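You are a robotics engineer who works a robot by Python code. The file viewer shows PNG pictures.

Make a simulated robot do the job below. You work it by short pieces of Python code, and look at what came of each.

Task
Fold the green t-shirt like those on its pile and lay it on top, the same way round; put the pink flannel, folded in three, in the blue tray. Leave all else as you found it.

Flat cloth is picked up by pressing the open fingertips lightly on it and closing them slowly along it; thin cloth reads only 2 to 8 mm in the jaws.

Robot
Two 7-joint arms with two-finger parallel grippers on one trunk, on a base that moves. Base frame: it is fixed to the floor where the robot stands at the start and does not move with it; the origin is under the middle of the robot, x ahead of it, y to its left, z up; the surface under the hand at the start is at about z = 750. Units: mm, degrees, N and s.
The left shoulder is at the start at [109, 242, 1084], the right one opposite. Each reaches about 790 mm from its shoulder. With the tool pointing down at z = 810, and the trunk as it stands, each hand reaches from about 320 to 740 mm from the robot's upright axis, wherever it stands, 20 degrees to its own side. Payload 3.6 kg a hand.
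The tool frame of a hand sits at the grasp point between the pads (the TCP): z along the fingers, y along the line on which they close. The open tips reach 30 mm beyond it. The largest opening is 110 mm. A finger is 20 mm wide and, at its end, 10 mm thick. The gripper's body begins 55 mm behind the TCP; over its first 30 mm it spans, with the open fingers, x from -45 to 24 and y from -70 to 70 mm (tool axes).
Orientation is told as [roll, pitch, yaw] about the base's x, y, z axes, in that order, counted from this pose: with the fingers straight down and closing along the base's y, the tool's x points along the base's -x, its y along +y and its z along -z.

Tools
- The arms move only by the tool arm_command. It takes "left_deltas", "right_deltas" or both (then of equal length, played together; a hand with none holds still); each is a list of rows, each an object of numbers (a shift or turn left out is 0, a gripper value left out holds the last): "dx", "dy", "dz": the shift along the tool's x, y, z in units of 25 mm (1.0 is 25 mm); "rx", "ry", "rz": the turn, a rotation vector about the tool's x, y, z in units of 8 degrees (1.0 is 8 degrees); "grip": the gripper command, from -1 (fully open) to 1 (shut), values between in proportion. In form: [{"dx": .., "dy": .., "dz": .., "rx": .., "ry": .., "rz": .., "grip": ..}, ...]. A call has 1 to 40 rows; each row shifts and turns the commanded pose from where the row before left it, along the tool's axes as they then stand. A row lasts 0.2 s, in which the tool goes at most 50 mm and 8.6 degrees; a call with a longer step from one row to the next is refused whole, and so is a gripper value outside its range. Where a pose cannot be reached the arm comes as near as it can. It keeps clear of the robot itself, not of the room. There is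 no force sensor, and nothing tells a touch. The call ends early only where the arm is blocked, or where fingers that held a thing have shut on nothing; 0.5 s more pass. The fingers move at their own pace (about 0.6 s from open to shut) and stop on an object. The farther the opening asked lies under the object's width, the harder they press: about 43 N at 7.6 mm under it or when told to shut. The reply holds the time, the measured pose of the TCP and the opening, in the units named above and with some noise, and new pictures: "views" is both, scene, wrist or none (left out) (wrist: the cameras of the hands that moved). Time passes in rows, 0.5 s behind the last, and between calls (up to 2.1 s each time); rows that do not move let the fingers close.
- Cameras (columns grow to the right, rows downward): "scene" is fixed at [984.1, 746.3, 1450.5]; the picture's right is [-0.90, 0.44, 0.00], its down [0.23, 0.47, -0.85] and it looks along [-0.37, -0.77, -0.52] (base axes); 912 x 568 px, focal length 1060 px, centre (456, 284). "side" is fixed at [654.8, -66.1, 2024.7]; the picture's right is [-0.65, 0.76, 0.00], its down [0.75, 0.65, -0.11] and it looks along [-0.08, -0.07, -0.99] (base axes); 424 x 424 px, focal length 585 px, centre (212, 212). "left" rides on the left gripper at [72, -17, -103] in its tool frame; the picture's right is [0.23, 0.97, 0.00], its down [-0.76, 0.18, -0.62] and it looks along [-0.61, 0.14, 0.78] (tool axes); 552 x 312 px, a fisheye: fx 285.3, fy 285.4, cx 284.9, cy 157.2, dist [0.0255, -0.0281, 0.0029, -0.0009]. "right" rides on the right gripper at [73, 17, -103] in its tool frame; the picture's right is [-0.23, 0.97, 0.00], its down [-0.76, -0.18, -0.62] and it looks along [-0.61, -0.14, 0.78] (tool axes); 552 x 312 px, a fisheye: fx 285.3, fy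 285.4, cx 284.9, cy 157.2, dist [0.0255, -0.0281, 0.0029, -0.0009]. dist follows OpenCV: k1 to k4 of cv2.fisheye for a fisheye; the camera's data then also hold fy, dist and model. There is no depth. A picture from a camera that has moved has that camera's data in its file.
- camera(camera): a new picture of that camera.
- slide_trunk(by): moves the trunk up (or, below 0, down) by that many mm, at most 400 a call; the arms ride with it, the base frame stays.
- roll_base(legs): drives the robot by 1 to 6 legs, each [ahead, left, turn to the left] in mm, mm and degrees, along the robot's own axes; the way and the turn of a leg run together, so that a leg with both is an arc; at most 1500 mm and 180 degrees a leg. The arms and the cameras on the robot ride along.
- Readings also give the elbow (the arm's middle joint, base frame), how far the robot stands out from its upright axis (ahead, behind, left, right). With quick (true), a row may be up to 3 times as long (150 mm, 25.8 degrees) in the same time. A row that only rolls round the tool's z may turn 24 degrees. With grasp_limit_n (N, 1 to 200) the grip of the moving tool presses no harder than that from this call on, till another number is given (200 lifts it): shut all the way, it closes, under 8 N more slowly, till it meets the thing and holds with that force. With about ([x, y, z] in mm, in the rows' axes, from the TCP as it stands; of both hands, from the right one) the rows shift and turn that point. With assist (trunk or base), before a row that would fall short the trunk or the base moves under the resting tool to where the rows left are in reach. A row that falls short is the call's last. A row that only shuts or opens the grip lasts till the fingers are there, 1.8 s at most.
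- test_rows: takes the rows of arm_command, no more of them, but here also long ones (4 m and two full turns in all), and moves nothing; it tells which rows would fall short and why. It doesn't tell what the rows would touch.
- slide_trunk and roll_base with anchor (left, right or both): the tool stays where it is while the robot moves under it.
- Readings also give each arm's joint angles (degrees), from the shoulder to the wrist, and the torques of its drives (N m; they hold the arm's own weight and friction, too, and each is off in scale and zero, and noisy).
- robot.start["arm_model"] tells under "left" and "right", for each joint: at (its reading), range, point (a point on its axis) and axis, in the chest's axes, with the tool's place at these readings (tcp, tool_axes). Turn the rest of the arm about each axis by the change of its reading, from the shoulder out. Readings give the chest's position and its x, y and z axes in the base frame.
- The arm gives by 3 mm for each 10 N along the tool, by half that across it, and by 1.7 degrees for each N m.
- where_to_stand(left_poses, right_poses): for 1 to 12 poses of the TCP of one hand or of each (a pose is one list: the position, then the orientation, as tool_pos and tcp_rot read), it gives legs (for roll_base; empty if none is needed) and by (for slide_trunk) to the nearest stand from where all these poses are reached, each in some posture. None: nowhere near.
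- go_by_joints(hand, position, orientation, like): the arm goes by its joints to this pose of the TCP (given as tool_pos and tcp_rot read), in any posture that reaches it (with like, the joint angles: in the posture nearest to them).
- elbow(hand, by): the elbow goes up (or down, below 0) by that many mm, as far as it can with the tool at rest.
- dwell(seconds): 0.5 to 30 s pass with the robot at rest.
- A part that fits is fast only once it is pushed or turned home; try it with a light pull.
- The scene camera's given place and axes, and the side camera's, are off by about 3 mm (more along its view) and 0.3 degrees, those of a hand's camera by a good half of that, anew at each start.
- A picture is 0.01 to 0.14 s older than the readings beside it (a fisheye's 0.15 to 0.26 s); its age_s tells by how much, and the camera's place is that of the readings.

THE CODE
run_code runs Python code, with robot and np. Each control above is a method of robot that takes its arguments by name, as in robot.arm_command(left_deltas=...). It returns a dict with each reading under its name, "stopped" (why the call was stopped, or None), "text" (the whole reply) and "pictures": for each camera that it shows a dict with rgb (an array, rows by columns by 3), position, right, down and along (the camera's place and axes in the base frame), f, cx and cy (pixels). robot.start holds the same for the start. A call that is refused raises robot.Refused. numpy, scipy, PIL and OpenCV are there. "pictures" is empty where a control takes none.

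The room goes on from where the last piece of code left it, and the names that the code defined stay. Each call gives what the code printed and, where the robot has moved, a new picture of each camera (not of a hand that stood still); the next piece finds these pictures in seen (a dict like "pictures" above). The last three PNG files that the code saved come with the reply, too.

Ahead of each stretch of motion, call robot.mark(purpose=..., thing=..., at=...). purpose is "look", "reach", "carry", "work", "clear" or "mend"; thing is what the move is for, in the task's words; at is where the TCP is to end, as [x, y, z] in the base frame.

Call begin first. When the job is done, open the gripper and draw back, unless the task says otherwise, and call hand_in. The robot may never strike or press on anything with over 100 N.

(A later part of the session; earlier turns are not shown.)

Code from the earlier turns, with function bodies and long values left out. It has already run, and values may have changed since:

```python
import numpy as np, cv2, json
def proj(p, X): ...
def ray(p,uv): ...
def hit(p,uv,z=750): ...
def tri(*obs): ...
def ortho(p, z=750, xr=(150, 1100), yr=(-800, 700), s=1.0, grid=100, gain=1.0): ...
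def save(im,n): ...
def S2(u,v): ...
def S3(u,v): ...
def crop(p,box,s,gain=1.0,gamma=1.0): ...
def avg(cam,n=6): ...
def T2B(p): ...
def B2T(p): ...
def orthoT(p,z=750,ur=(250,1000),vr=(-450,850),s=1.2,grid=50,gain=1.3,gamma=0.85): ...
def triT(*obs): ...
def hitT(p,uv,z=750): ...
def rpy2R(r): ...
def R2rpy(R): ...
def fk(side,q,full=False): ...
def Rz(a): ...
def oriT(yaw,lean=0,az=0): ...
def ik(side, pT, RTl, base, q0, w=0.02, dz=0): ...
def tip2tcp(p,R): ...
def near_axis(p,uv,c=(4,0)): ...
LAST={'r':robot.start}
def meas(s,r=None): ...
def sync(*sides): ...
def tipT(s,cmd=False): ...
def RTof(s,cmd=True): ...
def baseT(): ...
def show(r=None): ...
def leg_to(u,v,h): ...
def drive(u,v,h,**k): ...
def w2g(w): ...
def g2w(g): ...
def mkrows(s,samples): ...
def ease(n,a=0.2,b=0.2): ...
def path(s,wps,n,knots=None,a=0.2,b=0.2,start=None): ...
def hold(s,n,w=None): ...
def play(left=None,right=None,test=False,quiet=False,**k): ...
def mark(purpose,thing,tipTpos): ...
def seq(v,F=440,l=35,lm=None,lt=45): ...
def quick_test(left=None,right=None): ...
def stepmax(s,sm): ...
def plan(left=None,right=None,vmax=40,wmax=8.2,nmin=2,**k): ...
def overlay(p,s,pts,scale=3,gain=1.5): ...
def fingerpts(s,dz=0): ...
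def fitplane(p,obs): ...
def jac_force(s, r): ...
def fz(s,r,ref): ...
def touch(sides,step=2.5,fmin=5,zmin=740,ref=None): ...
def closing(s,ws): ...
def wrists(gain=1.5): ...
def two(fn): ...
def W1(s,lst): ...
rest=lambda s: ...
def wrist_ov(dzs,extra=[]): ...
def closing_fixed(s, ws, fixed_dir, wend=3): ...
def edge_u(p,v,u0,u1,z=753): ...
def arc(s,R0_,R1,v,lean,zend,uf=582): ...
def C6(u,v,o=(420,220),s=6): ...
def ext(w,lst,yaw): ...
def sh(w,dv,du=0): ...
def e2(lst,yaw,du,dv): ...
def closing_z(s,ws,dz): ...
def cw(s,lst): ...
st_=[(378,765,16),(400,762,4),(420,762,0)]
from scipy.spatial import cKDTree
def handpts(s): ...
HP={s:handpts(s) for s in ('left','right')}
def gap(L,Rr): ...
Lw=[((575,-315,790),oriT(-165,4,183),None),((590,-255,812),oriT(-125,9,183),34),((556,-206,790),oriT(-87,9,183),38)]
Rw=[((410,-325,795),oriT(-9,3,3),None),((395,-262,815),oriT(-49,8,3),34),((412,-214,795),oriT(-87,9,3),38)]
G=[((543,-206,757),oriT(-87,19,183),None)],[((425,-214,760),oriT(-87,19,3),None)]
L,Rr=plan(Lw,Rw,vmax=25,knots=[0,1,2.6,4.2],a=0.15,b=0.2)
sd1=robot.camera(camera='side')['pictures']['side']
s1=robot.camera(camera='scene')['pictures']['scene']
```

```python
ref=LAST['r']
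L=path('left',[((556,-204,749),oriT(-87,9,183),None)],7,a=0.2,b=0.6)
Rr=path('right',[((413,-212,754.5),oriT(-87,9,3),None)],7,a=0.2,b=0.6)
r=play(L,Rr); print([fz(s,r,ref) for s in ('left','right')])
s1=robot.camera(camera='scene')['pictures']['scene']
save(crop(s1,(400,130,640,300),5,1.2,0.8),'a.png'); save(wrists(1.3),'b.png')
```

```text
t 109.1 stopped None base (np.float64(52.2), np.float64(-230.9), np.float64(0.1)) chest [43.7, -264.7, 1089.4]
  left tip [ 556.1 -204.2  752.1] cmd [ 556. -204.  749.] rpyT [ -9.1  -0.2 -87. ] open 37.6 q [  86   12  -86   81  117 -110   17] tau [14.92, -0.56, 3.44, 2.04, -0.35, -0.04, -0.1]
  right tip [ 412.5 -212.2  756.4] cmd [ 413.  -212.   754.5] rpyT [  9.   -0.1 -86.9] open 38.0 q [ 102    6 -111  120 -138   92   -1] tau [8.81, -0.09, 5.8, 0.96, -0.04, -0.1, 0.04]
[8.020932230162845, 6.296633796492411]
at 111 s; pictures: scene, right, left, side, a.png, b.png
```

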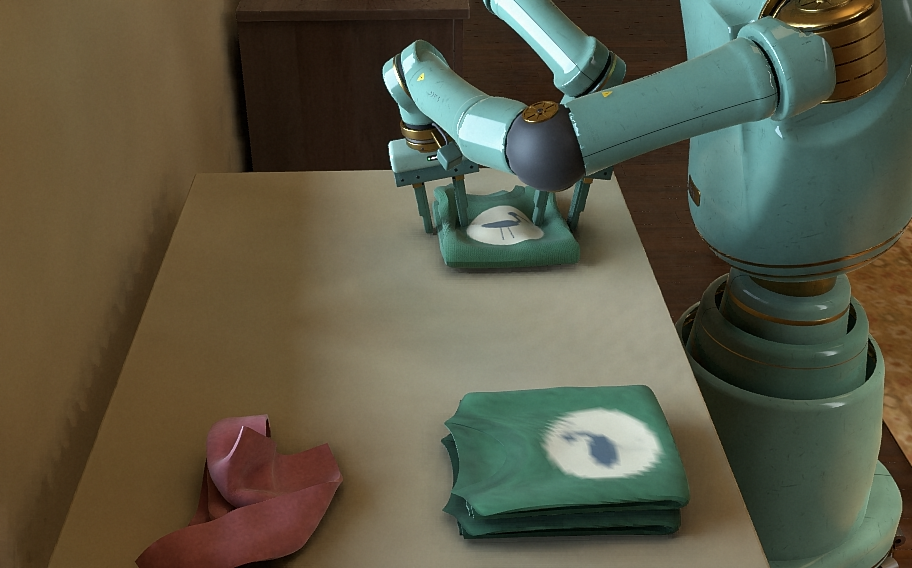

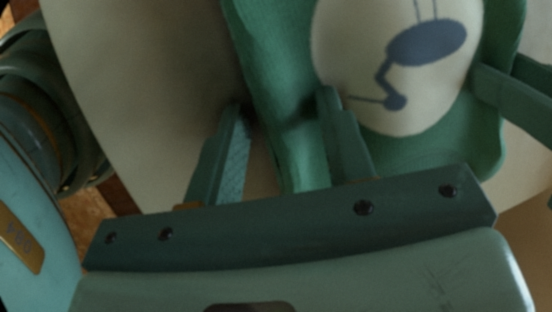

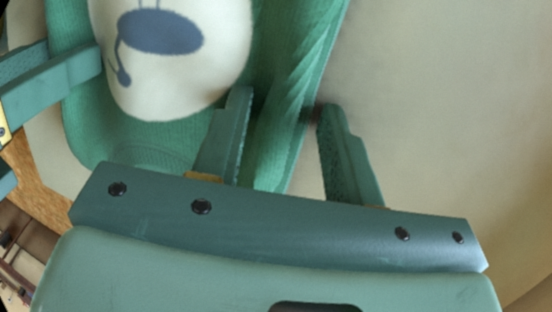

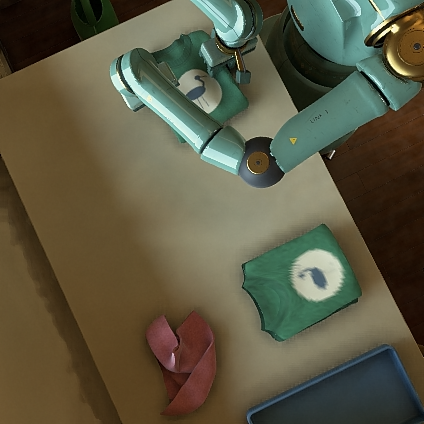

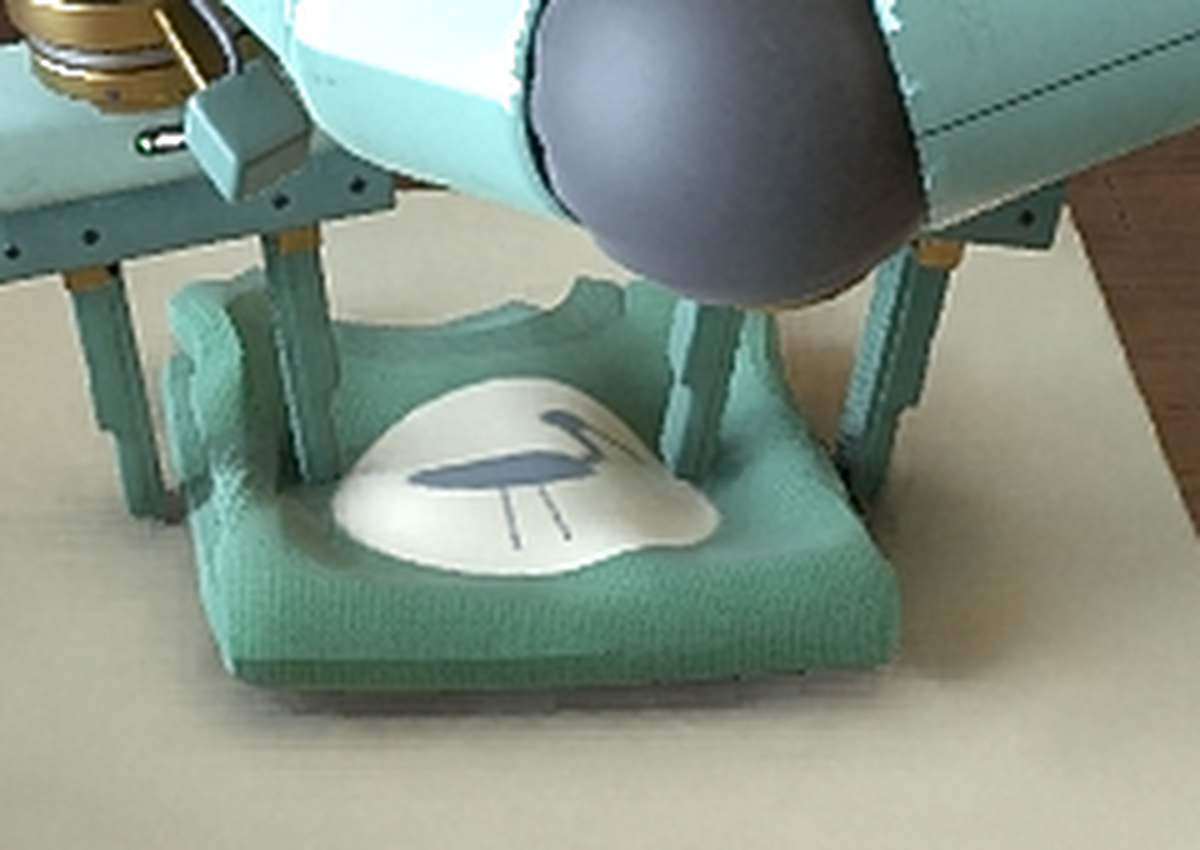

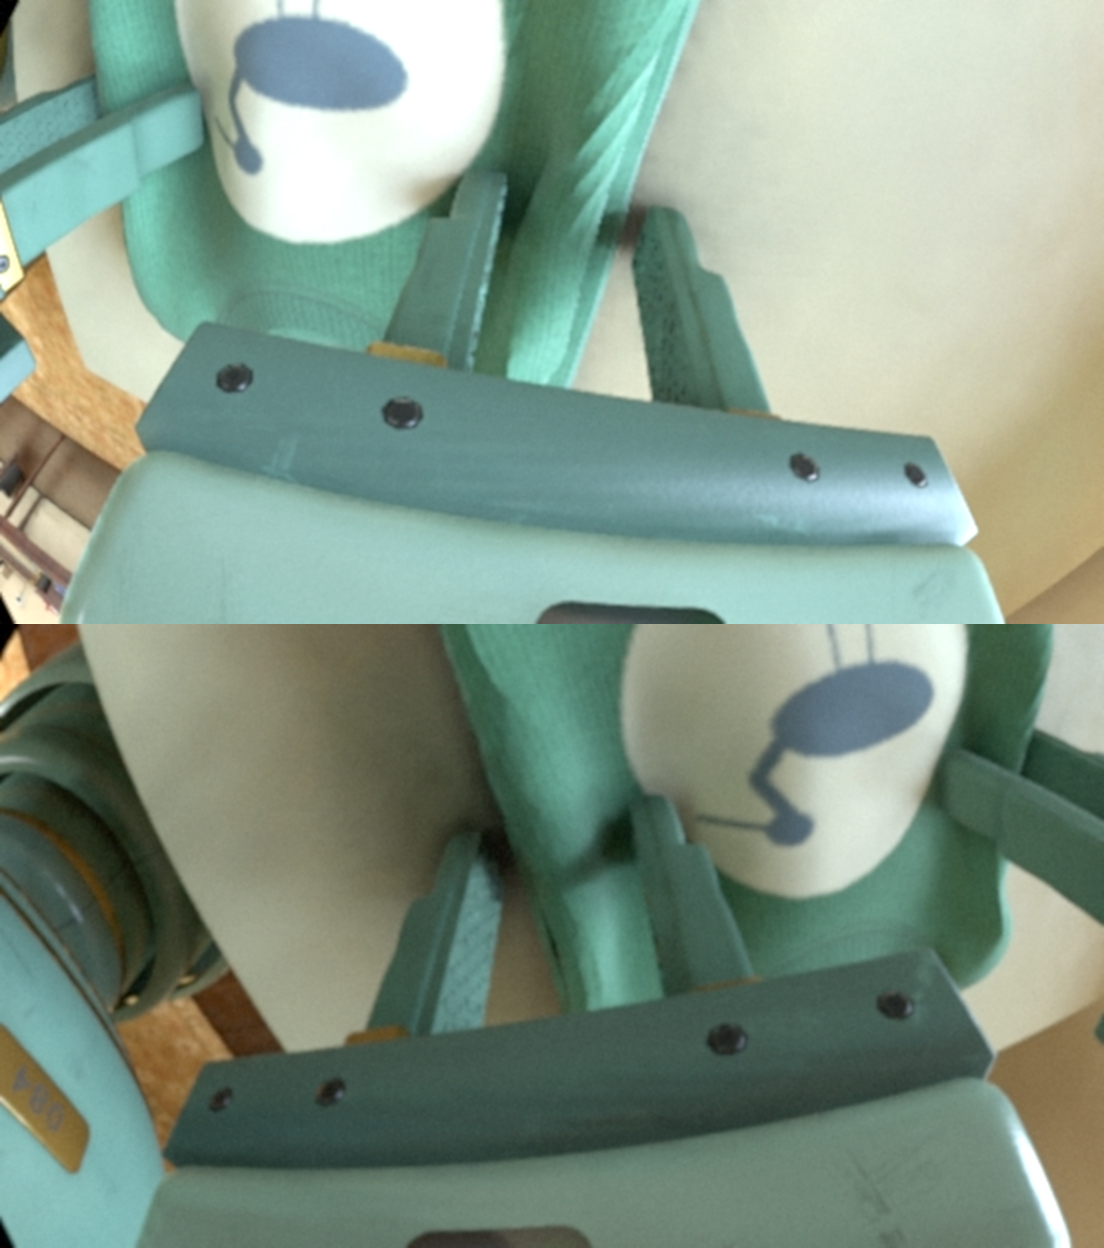

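```python
sched=[(33,9.3),(28,10),(23,11),(18,12.5),(13,14.5),(9,17),(9,17.5),(9,18)]
def sweep(s):
    sg,uin,v,tab,az=(1,537.2,-204,747.6,183) if s=='left' else (-1,431.8,-212,751.9,3)
    out=[]; ws=[None]+[w for w,l in sched[:5]]+[0,0]
    for i,(w,l) in enumerate(sched):
        a=np.radians(l); u=uin+sg*(2*min(1,(i+1)/6)+w/2*np.cos(a)); z=tab+(w/2+10)*np.sin(a)-2.5
        out.append((np.array([u,v+0.05*(tipT(s,True)[0]-u)*-1,z]),oriT(-87,l,az),ws[i]))
    return out
L,Rr=sweep('left'),sweep('right')
print(gap(L,Rr),quick_test(L,Rr))
r=play(L,Rr)
s1=robot.camera(camera='scene')['pictures']['scene']
save(crop(s1,(400,130,640,300),5,1.2,0.8),'a.png'); save(wrists(1.3),'b.png')
```

```text
[30, 29, 28, 29, 32, 38, 40, 41] every row is in reach
t 116.2 stopped None base (np.float64(52.2), np.float64(-230.9), np.float64(0.1)) chest [43.7, -264.6, 1089.2]
  left tip [ 543.6 -204.4  753.4] cmd [ 543.5 -204.6  749.6] rpyT [-17.8  -0.1 -86.9] open 6.6 q [  86   10  -86   75  127 -114   15] tau [14.71, -0.98, 2.95, 2.48, -0.17, 0.01, -0.01]
  right tip [ 424.3 -210.5  757.6] cmd [ 425.5 -211.4  753.9] rpyT [ 18.1   0.1 -87. ] open 6.9 q [ 105    3 -114  123 -148   95    6] tau [7.74, -0.03, 3.67, 0.4, 0.22, 0.11, 0.06]
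at 116 s; pictures: scene, right, left, side, a.png, b.png
```

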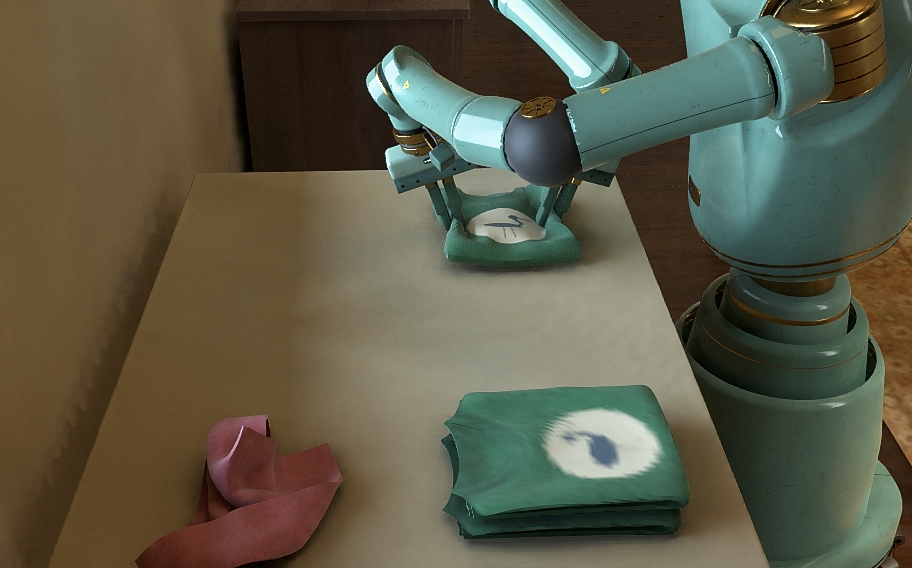

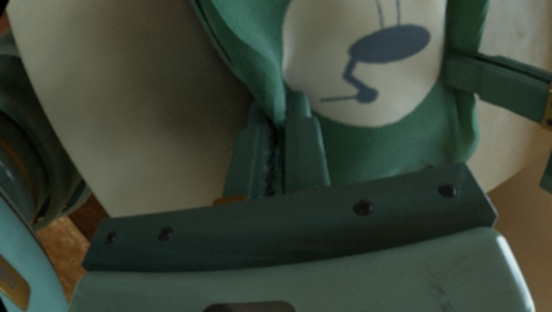

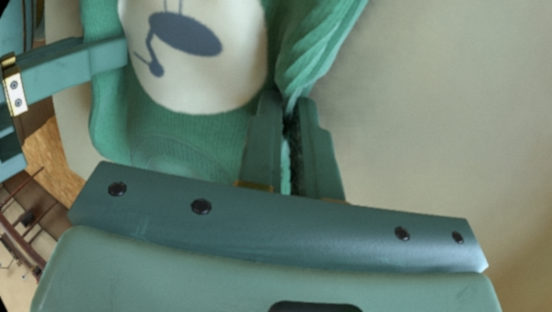

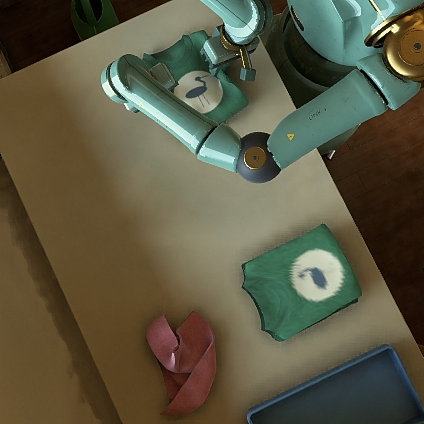

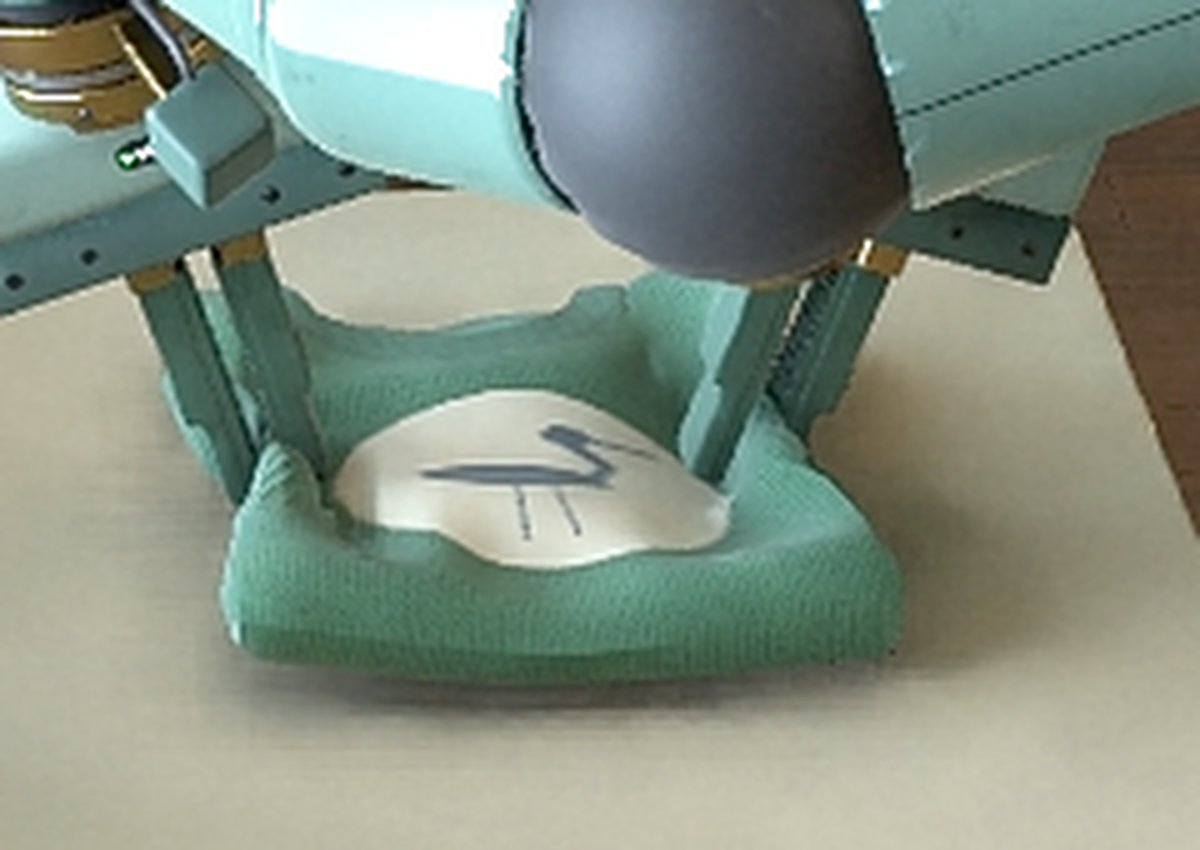

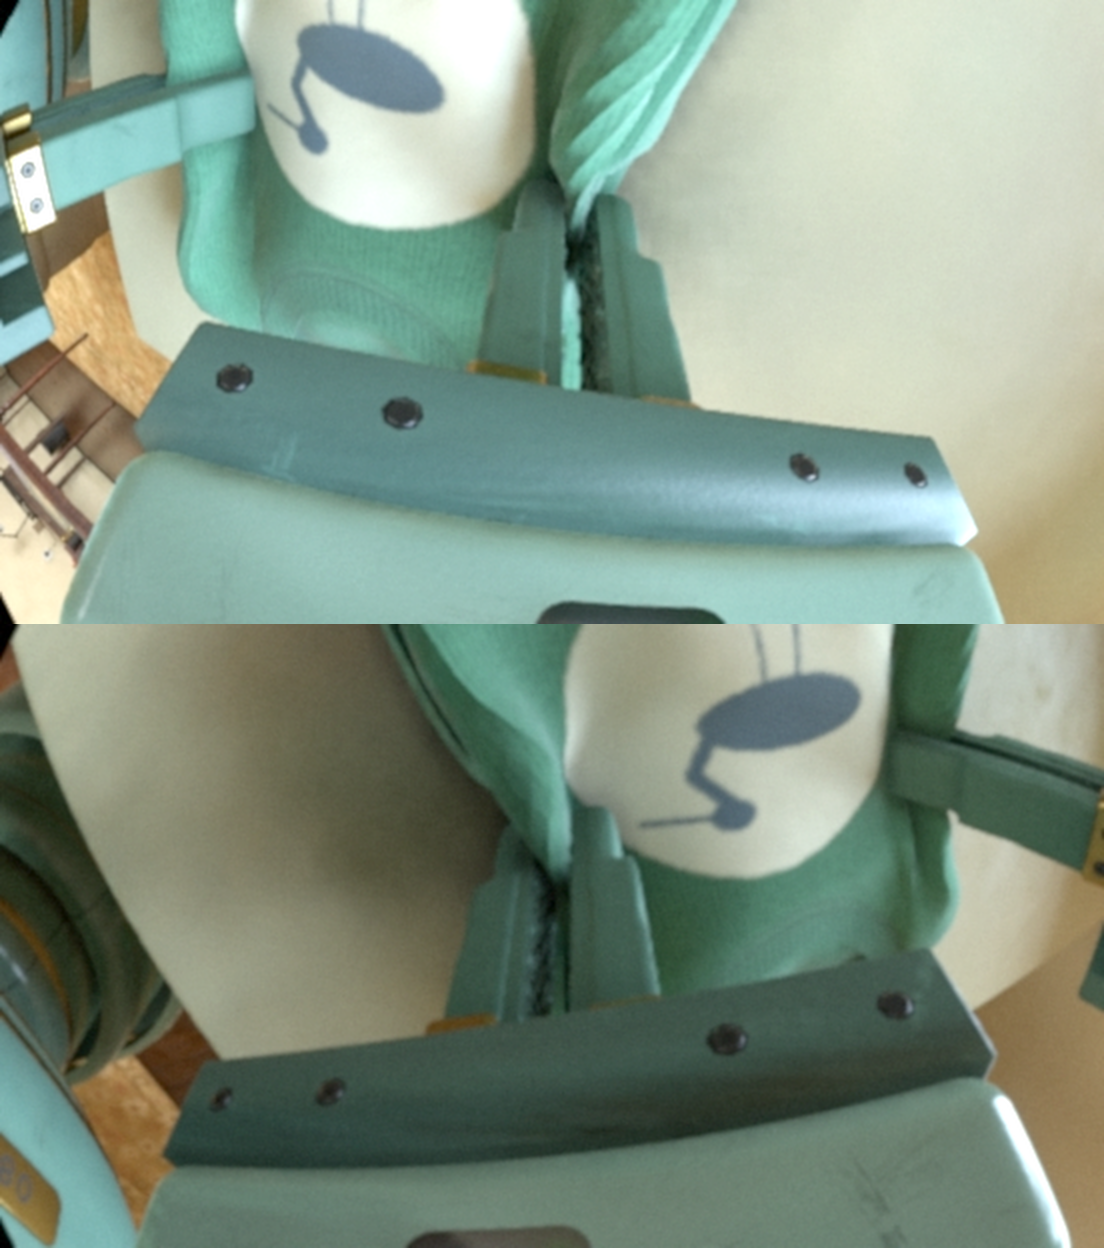

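```python
mark('carry','green t-shirt',(468,350,792))
PC=np.array([484.5,-208.0,0]); 
PAIR={s:(tipT(s,True)-PC-np.array([0,0,tipT(s,True)[2]]),RTof(s)) for s in ('left','right')}
def pair(s,lst):
    d,R=PAIR[s]; return [(np.array([u,v,z+(-2.2 if s=='left' else 2.2)])+Rz(a)@d,Rz(a)@R,None) for u,v,z,a in lst]
w=[(484.5,-206,790,0),(483,-198,825,4)]
L,Rr=plan(pair('left',w),pair('right',w),vmax=16,a=0.35,b=0.25)
r=play(L,Rr)
s1=robot.camera(camera='scene')['pictures']['scene']
save(crop(s1,(400,100,640,300),5,1.2,0.8),'a.png'); save(wrists(1.3),'b.png')
```

```text
t 118.1 stopped None base (np.float64(52.2), np.float64(-230.9), np.float64(0.1)) chest [45.1, -265.5, 1088.3]
  left tip [ 541.1 -190.6  822.8] cmd [ 541.6 -190.5  822.8] rpyT [-17.8  -0.1 -82.9] open 4.6 q [  94   15  -85   83  137 -118   25] tau [18.21, -0.75, 5.87, 1.87, 0.14, 0.09, -0.06]
  right tip [ 424.  -205.5  826.8] cmd [ 424.4 -205.5  827.2] rpyT [ 17.8   0.2 -82.9] open 6.3 q [ 113    5 -106  127 -138   97   -1] tau [9.47, 0.42, 7.58, -0.03, -0.33, 0.02, 0.05]
at 119 s; pictures: scene, right, left, side, a.png, b.png
```

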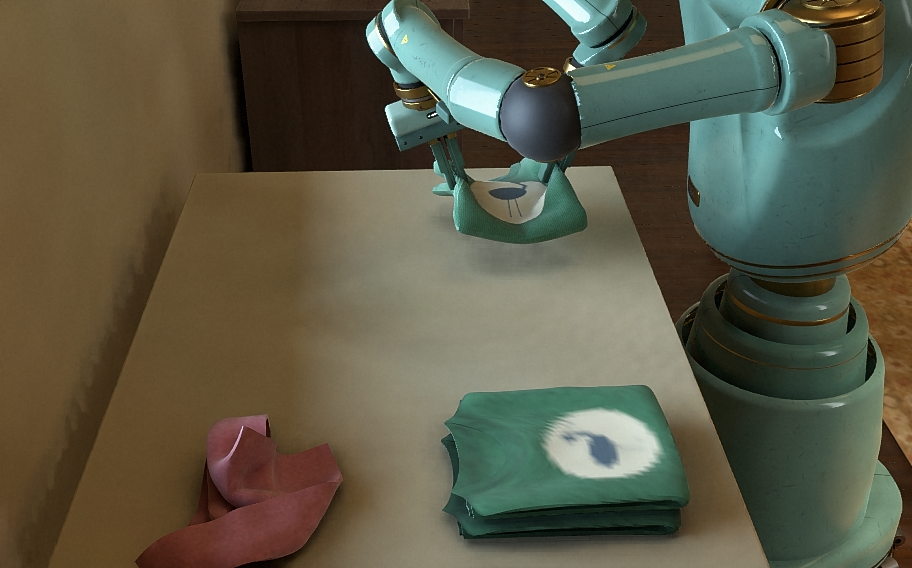

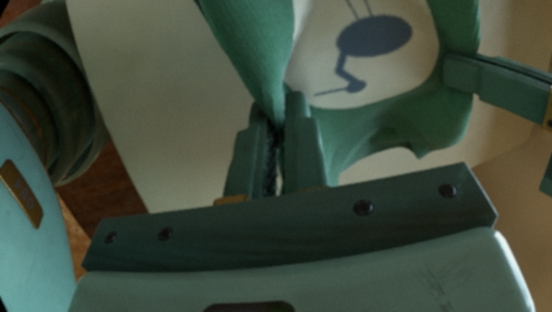

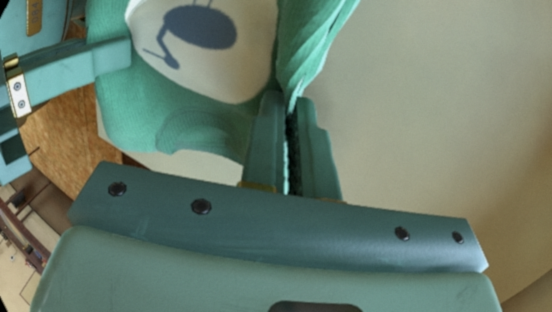

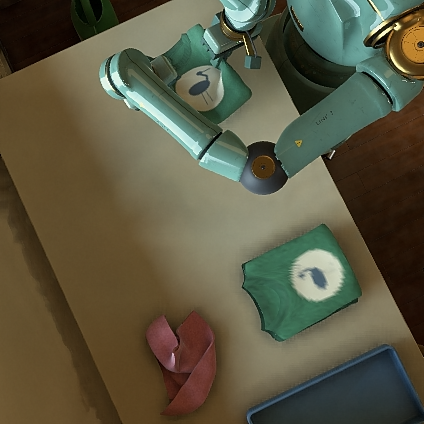

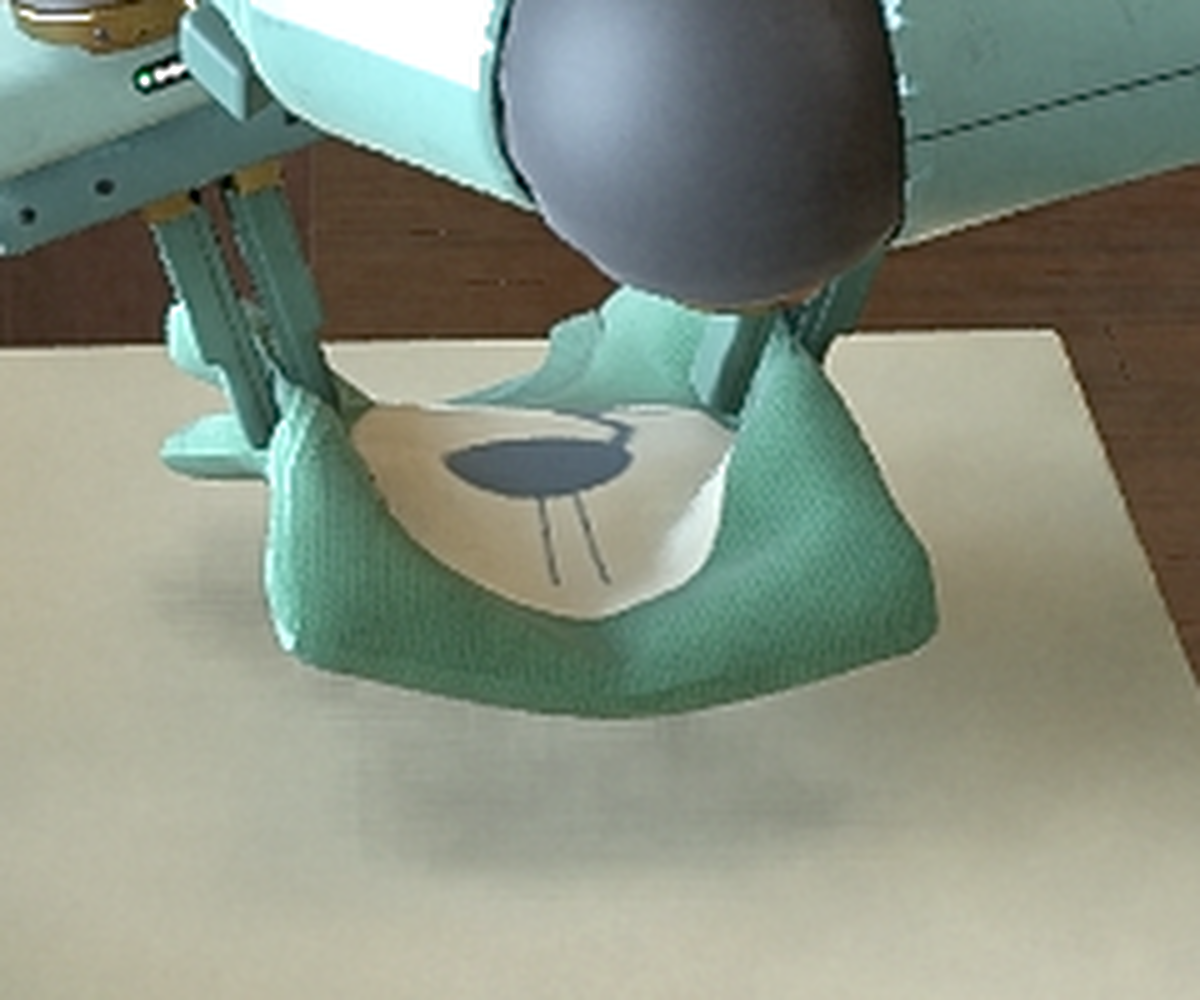

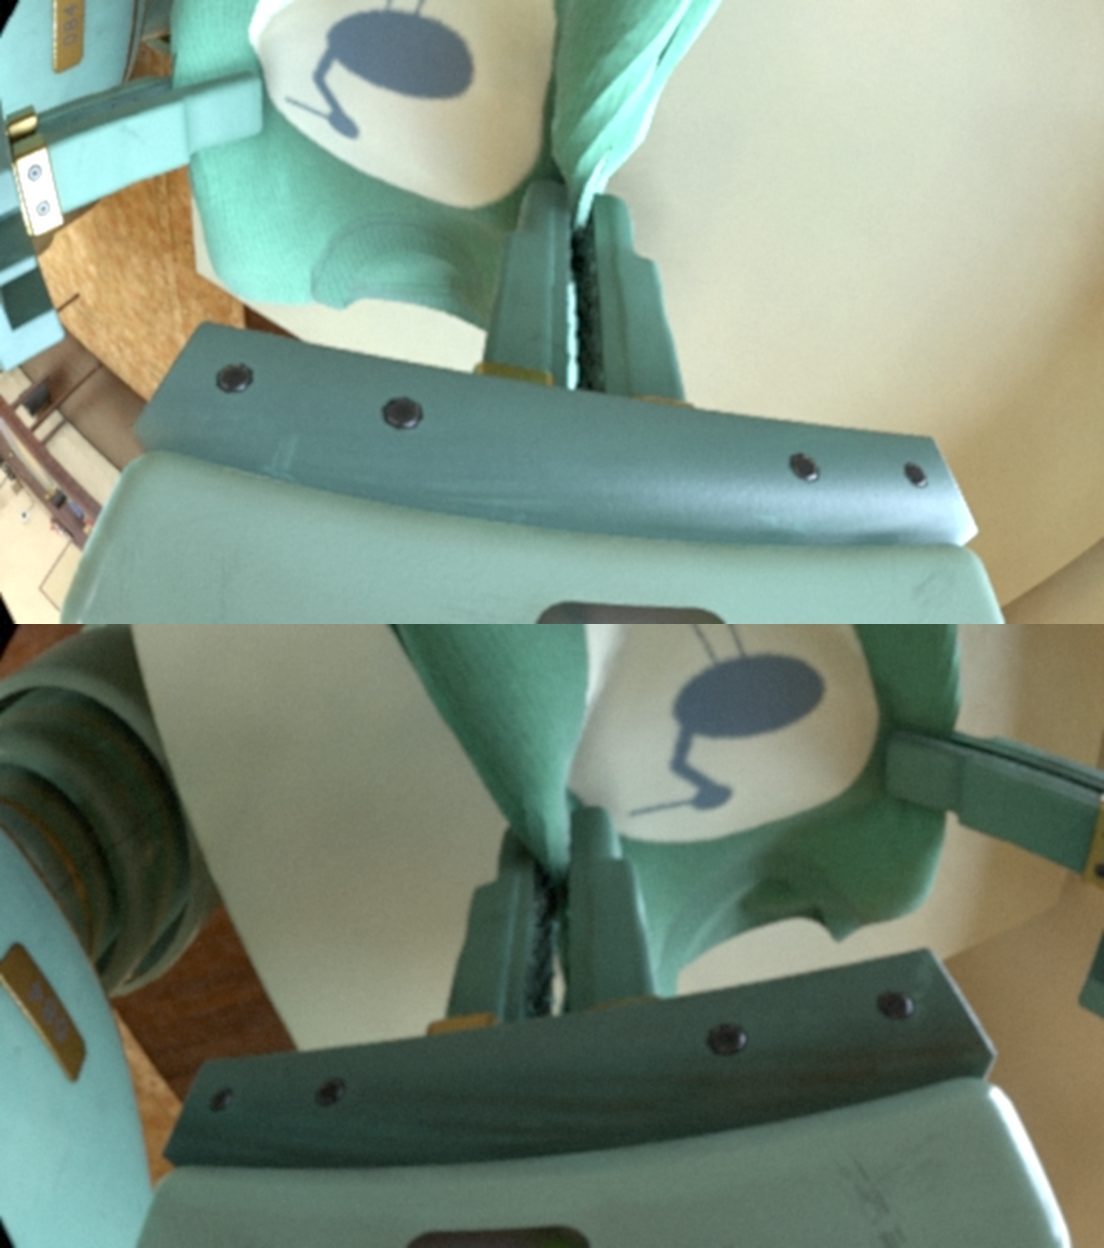

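```python
w=[(478,-170,848,45),(472,-140,858,86.7)]
L,Rr=plan(pair('left',w),pair('right',w),vmax=25,wmax=6.5,a=0.2,b=0.2)
fin=[(472,-140,785,86.7)]
t=quick_test(L+pair('left',fin),Rr+pair('right',fin)); print(len(L),min(gap(L,Rr)),t)
if t.startswith('every'):
    r=play(L,Rr); print(B2T(r['left_elbow']).round(),r['stands out'])
    s1=robot.camera(camera='scene')['pictures']['scene']
    save(crop(s1,(380,100,700,330),4,1.2,0.8),'a.png'); save(wrists(1.3),'b.png')
```

```text
16 40 every row is in reach
t 122.9 stopped None base (np.float64(52.2), np.float64(-230.9), np.float64(0.1)) chest [45.1, -265.3, 1088.4]
  left tip [471.6 -80.2 855.8] cmd [472.  -80.9 855.8] rpyT [-18.2  -0.1  -0.3] open 4.3 q [100  55 -89 130 117 -86  98] tau [13.49, 0.59, 5.61, 1.33, 0.06, 0.21, 0.0]
  right tip [ 471.5 -198.1  859.7] cmd [ 472.  -199.1  860.2] rpyT [18.1  0.1 -0.3] open 6.3 q [ 118   20 -106  116 -103   66 -103] tau [11.21, 0.42, 8.03, -0.41, -0.2, -0.15, 0.04]
[ 363.  257. 1069.] [480.0, 310.0, 540.0, 380.0]
at 125 s; pictures: scene, right, left, side, a.png, b.png
```

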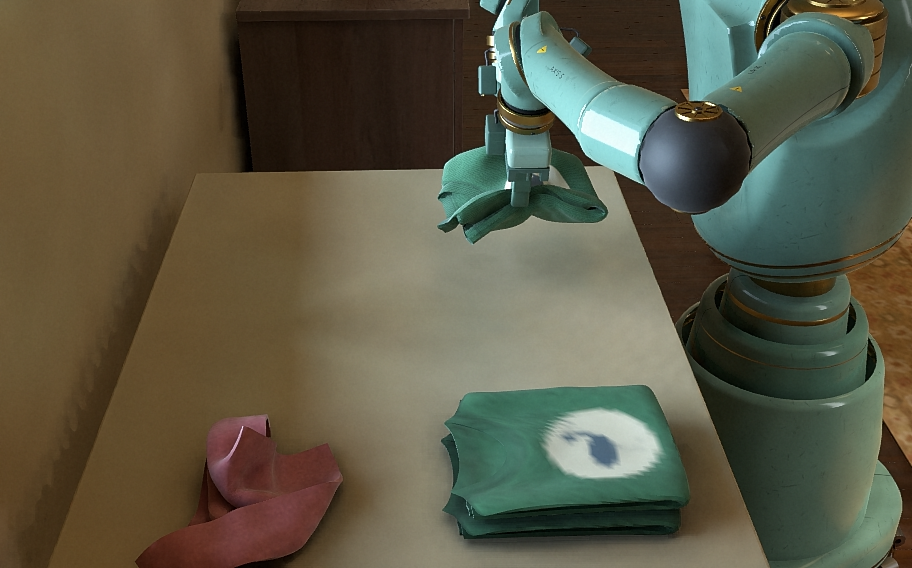

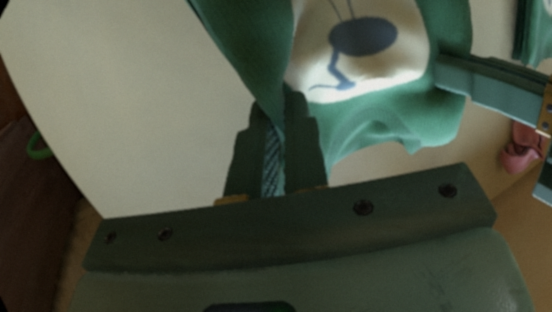

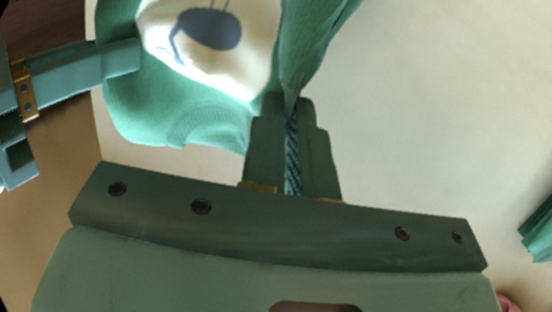

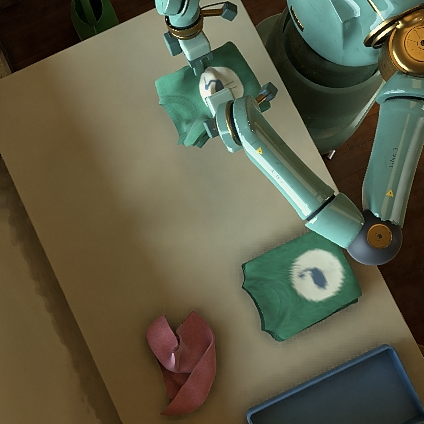

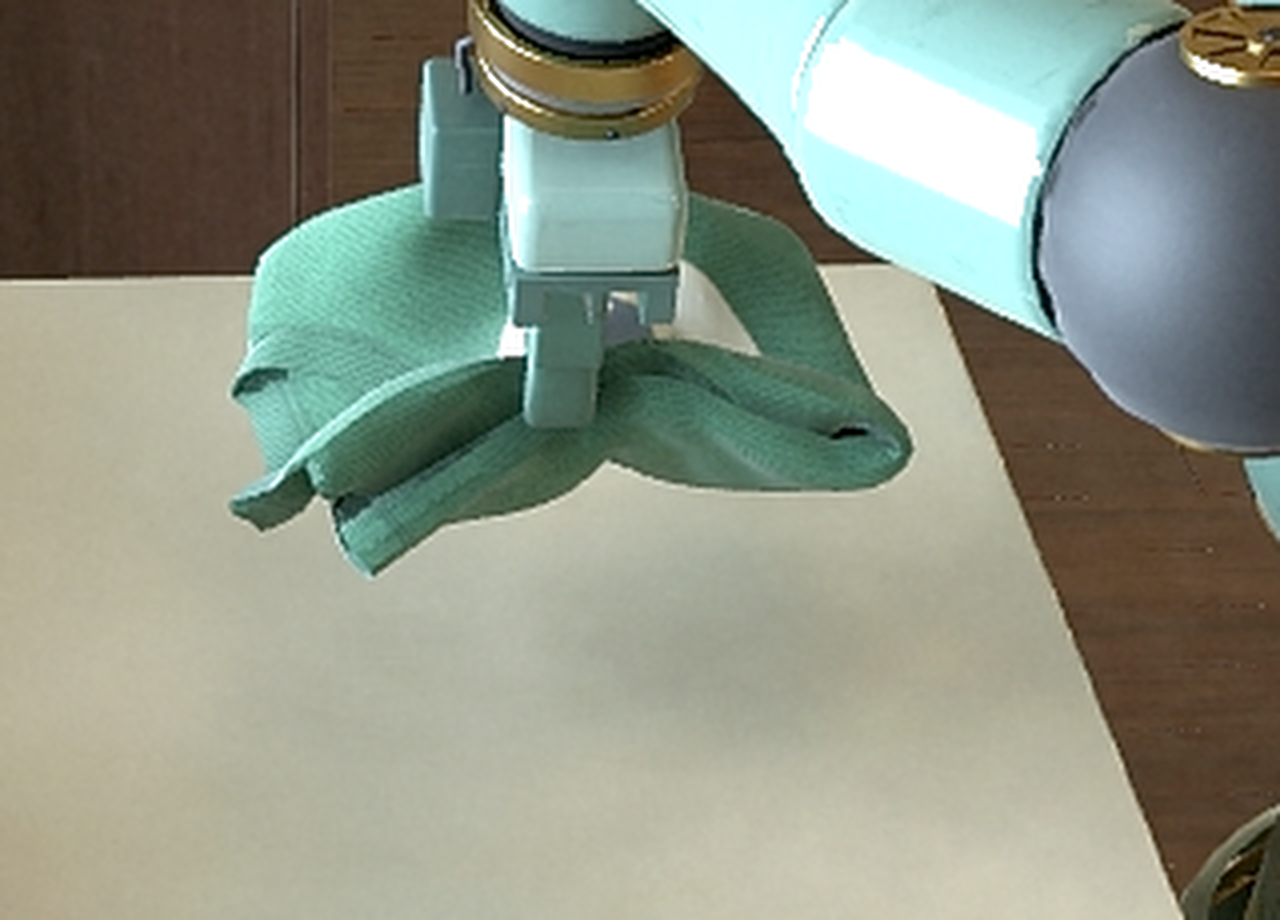

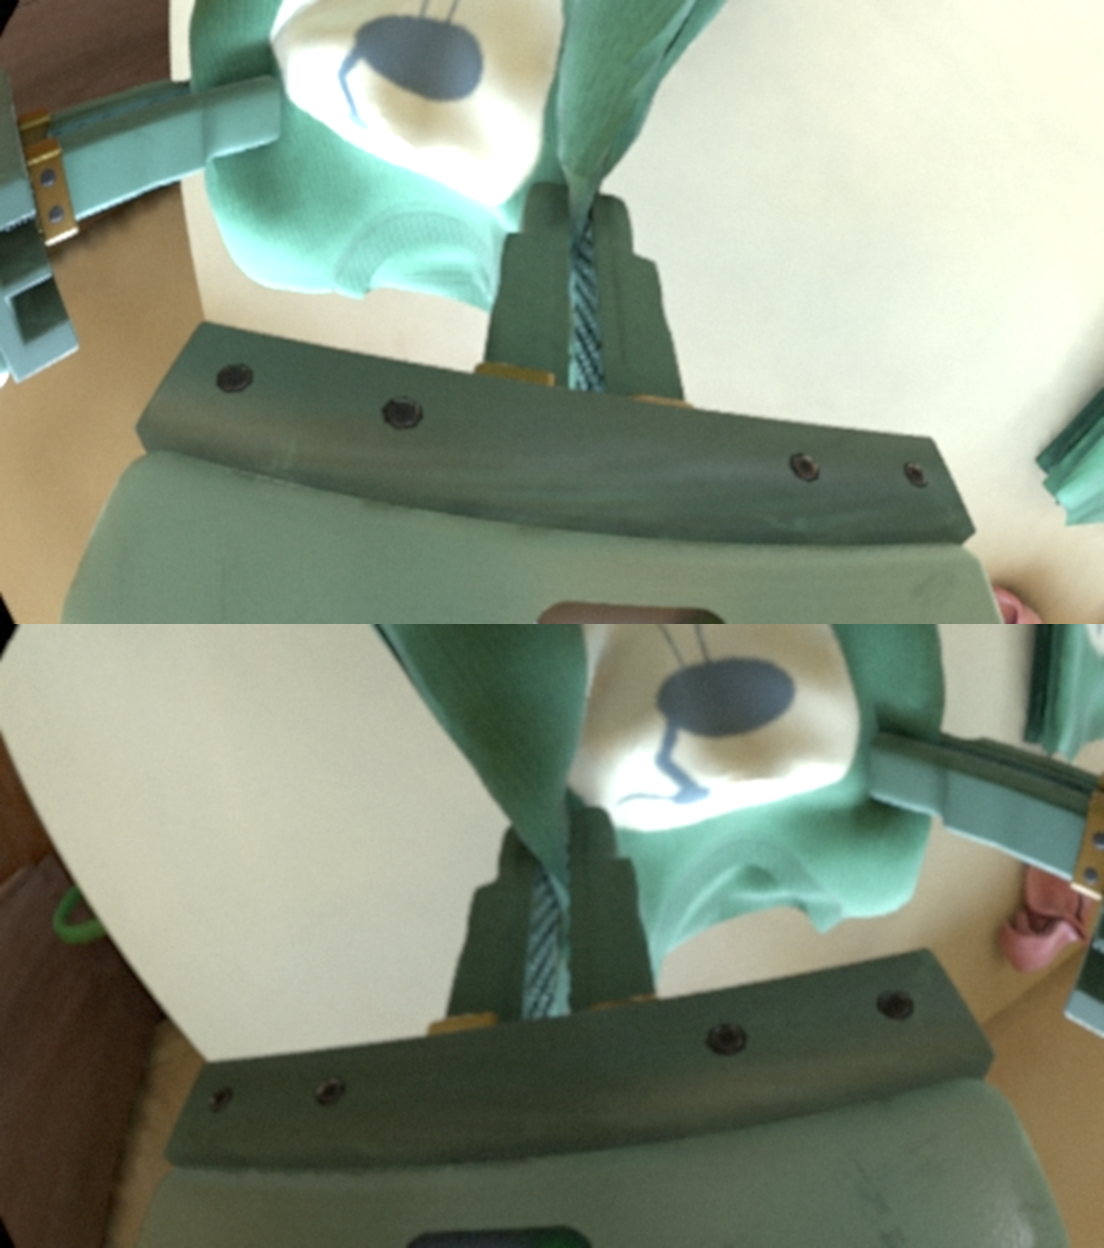

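```python
w=[(472,-112,880,86.7)]
L,Rr=plan(pair('left',w),pair('right',w),vmax=15,a=0.3,b=0.3)
r=play(L,Rr,quiet=True)
drive(50,173,0.1)
s1=robot.camera(camera='scene')['pictures']['scene']; sd1=robot.camera(camera='side')['pictures']['side']
save(crop(s1,(400,270,760,560),3,1.2,0.8),'a.png'); save(wrists(1.3),'b.png')
```

```text
t 132.2 stopped None base (np.float64(53.1), np.float64(170.8), np.float64(0.0)) chest [199.5, 105.5, 1088.3]
  left tip [467.  350.  877.6] cmd [467.  350.  877.6] rpyT [-18.2   0.   -0.2] open 4.3 q [103  61 -87 130 123 -89  94] tau [12.4, 0.75, 5.73, 0.84, 0.02, 0.37, -0.01]
  right tip [468.2 232.2 881.6] cmd [468.2 232.2 881.6] rpyT [18.1  0.1 -0.2] open 6.3 q [ 119   15 -103  112 -100   68 -103] tau [11.4, 0.66, 8.41, -0.83, -0.06, -0.13, 0.02]
at 135 s; pictures: scene, right, left, side, a.png, b.png
```

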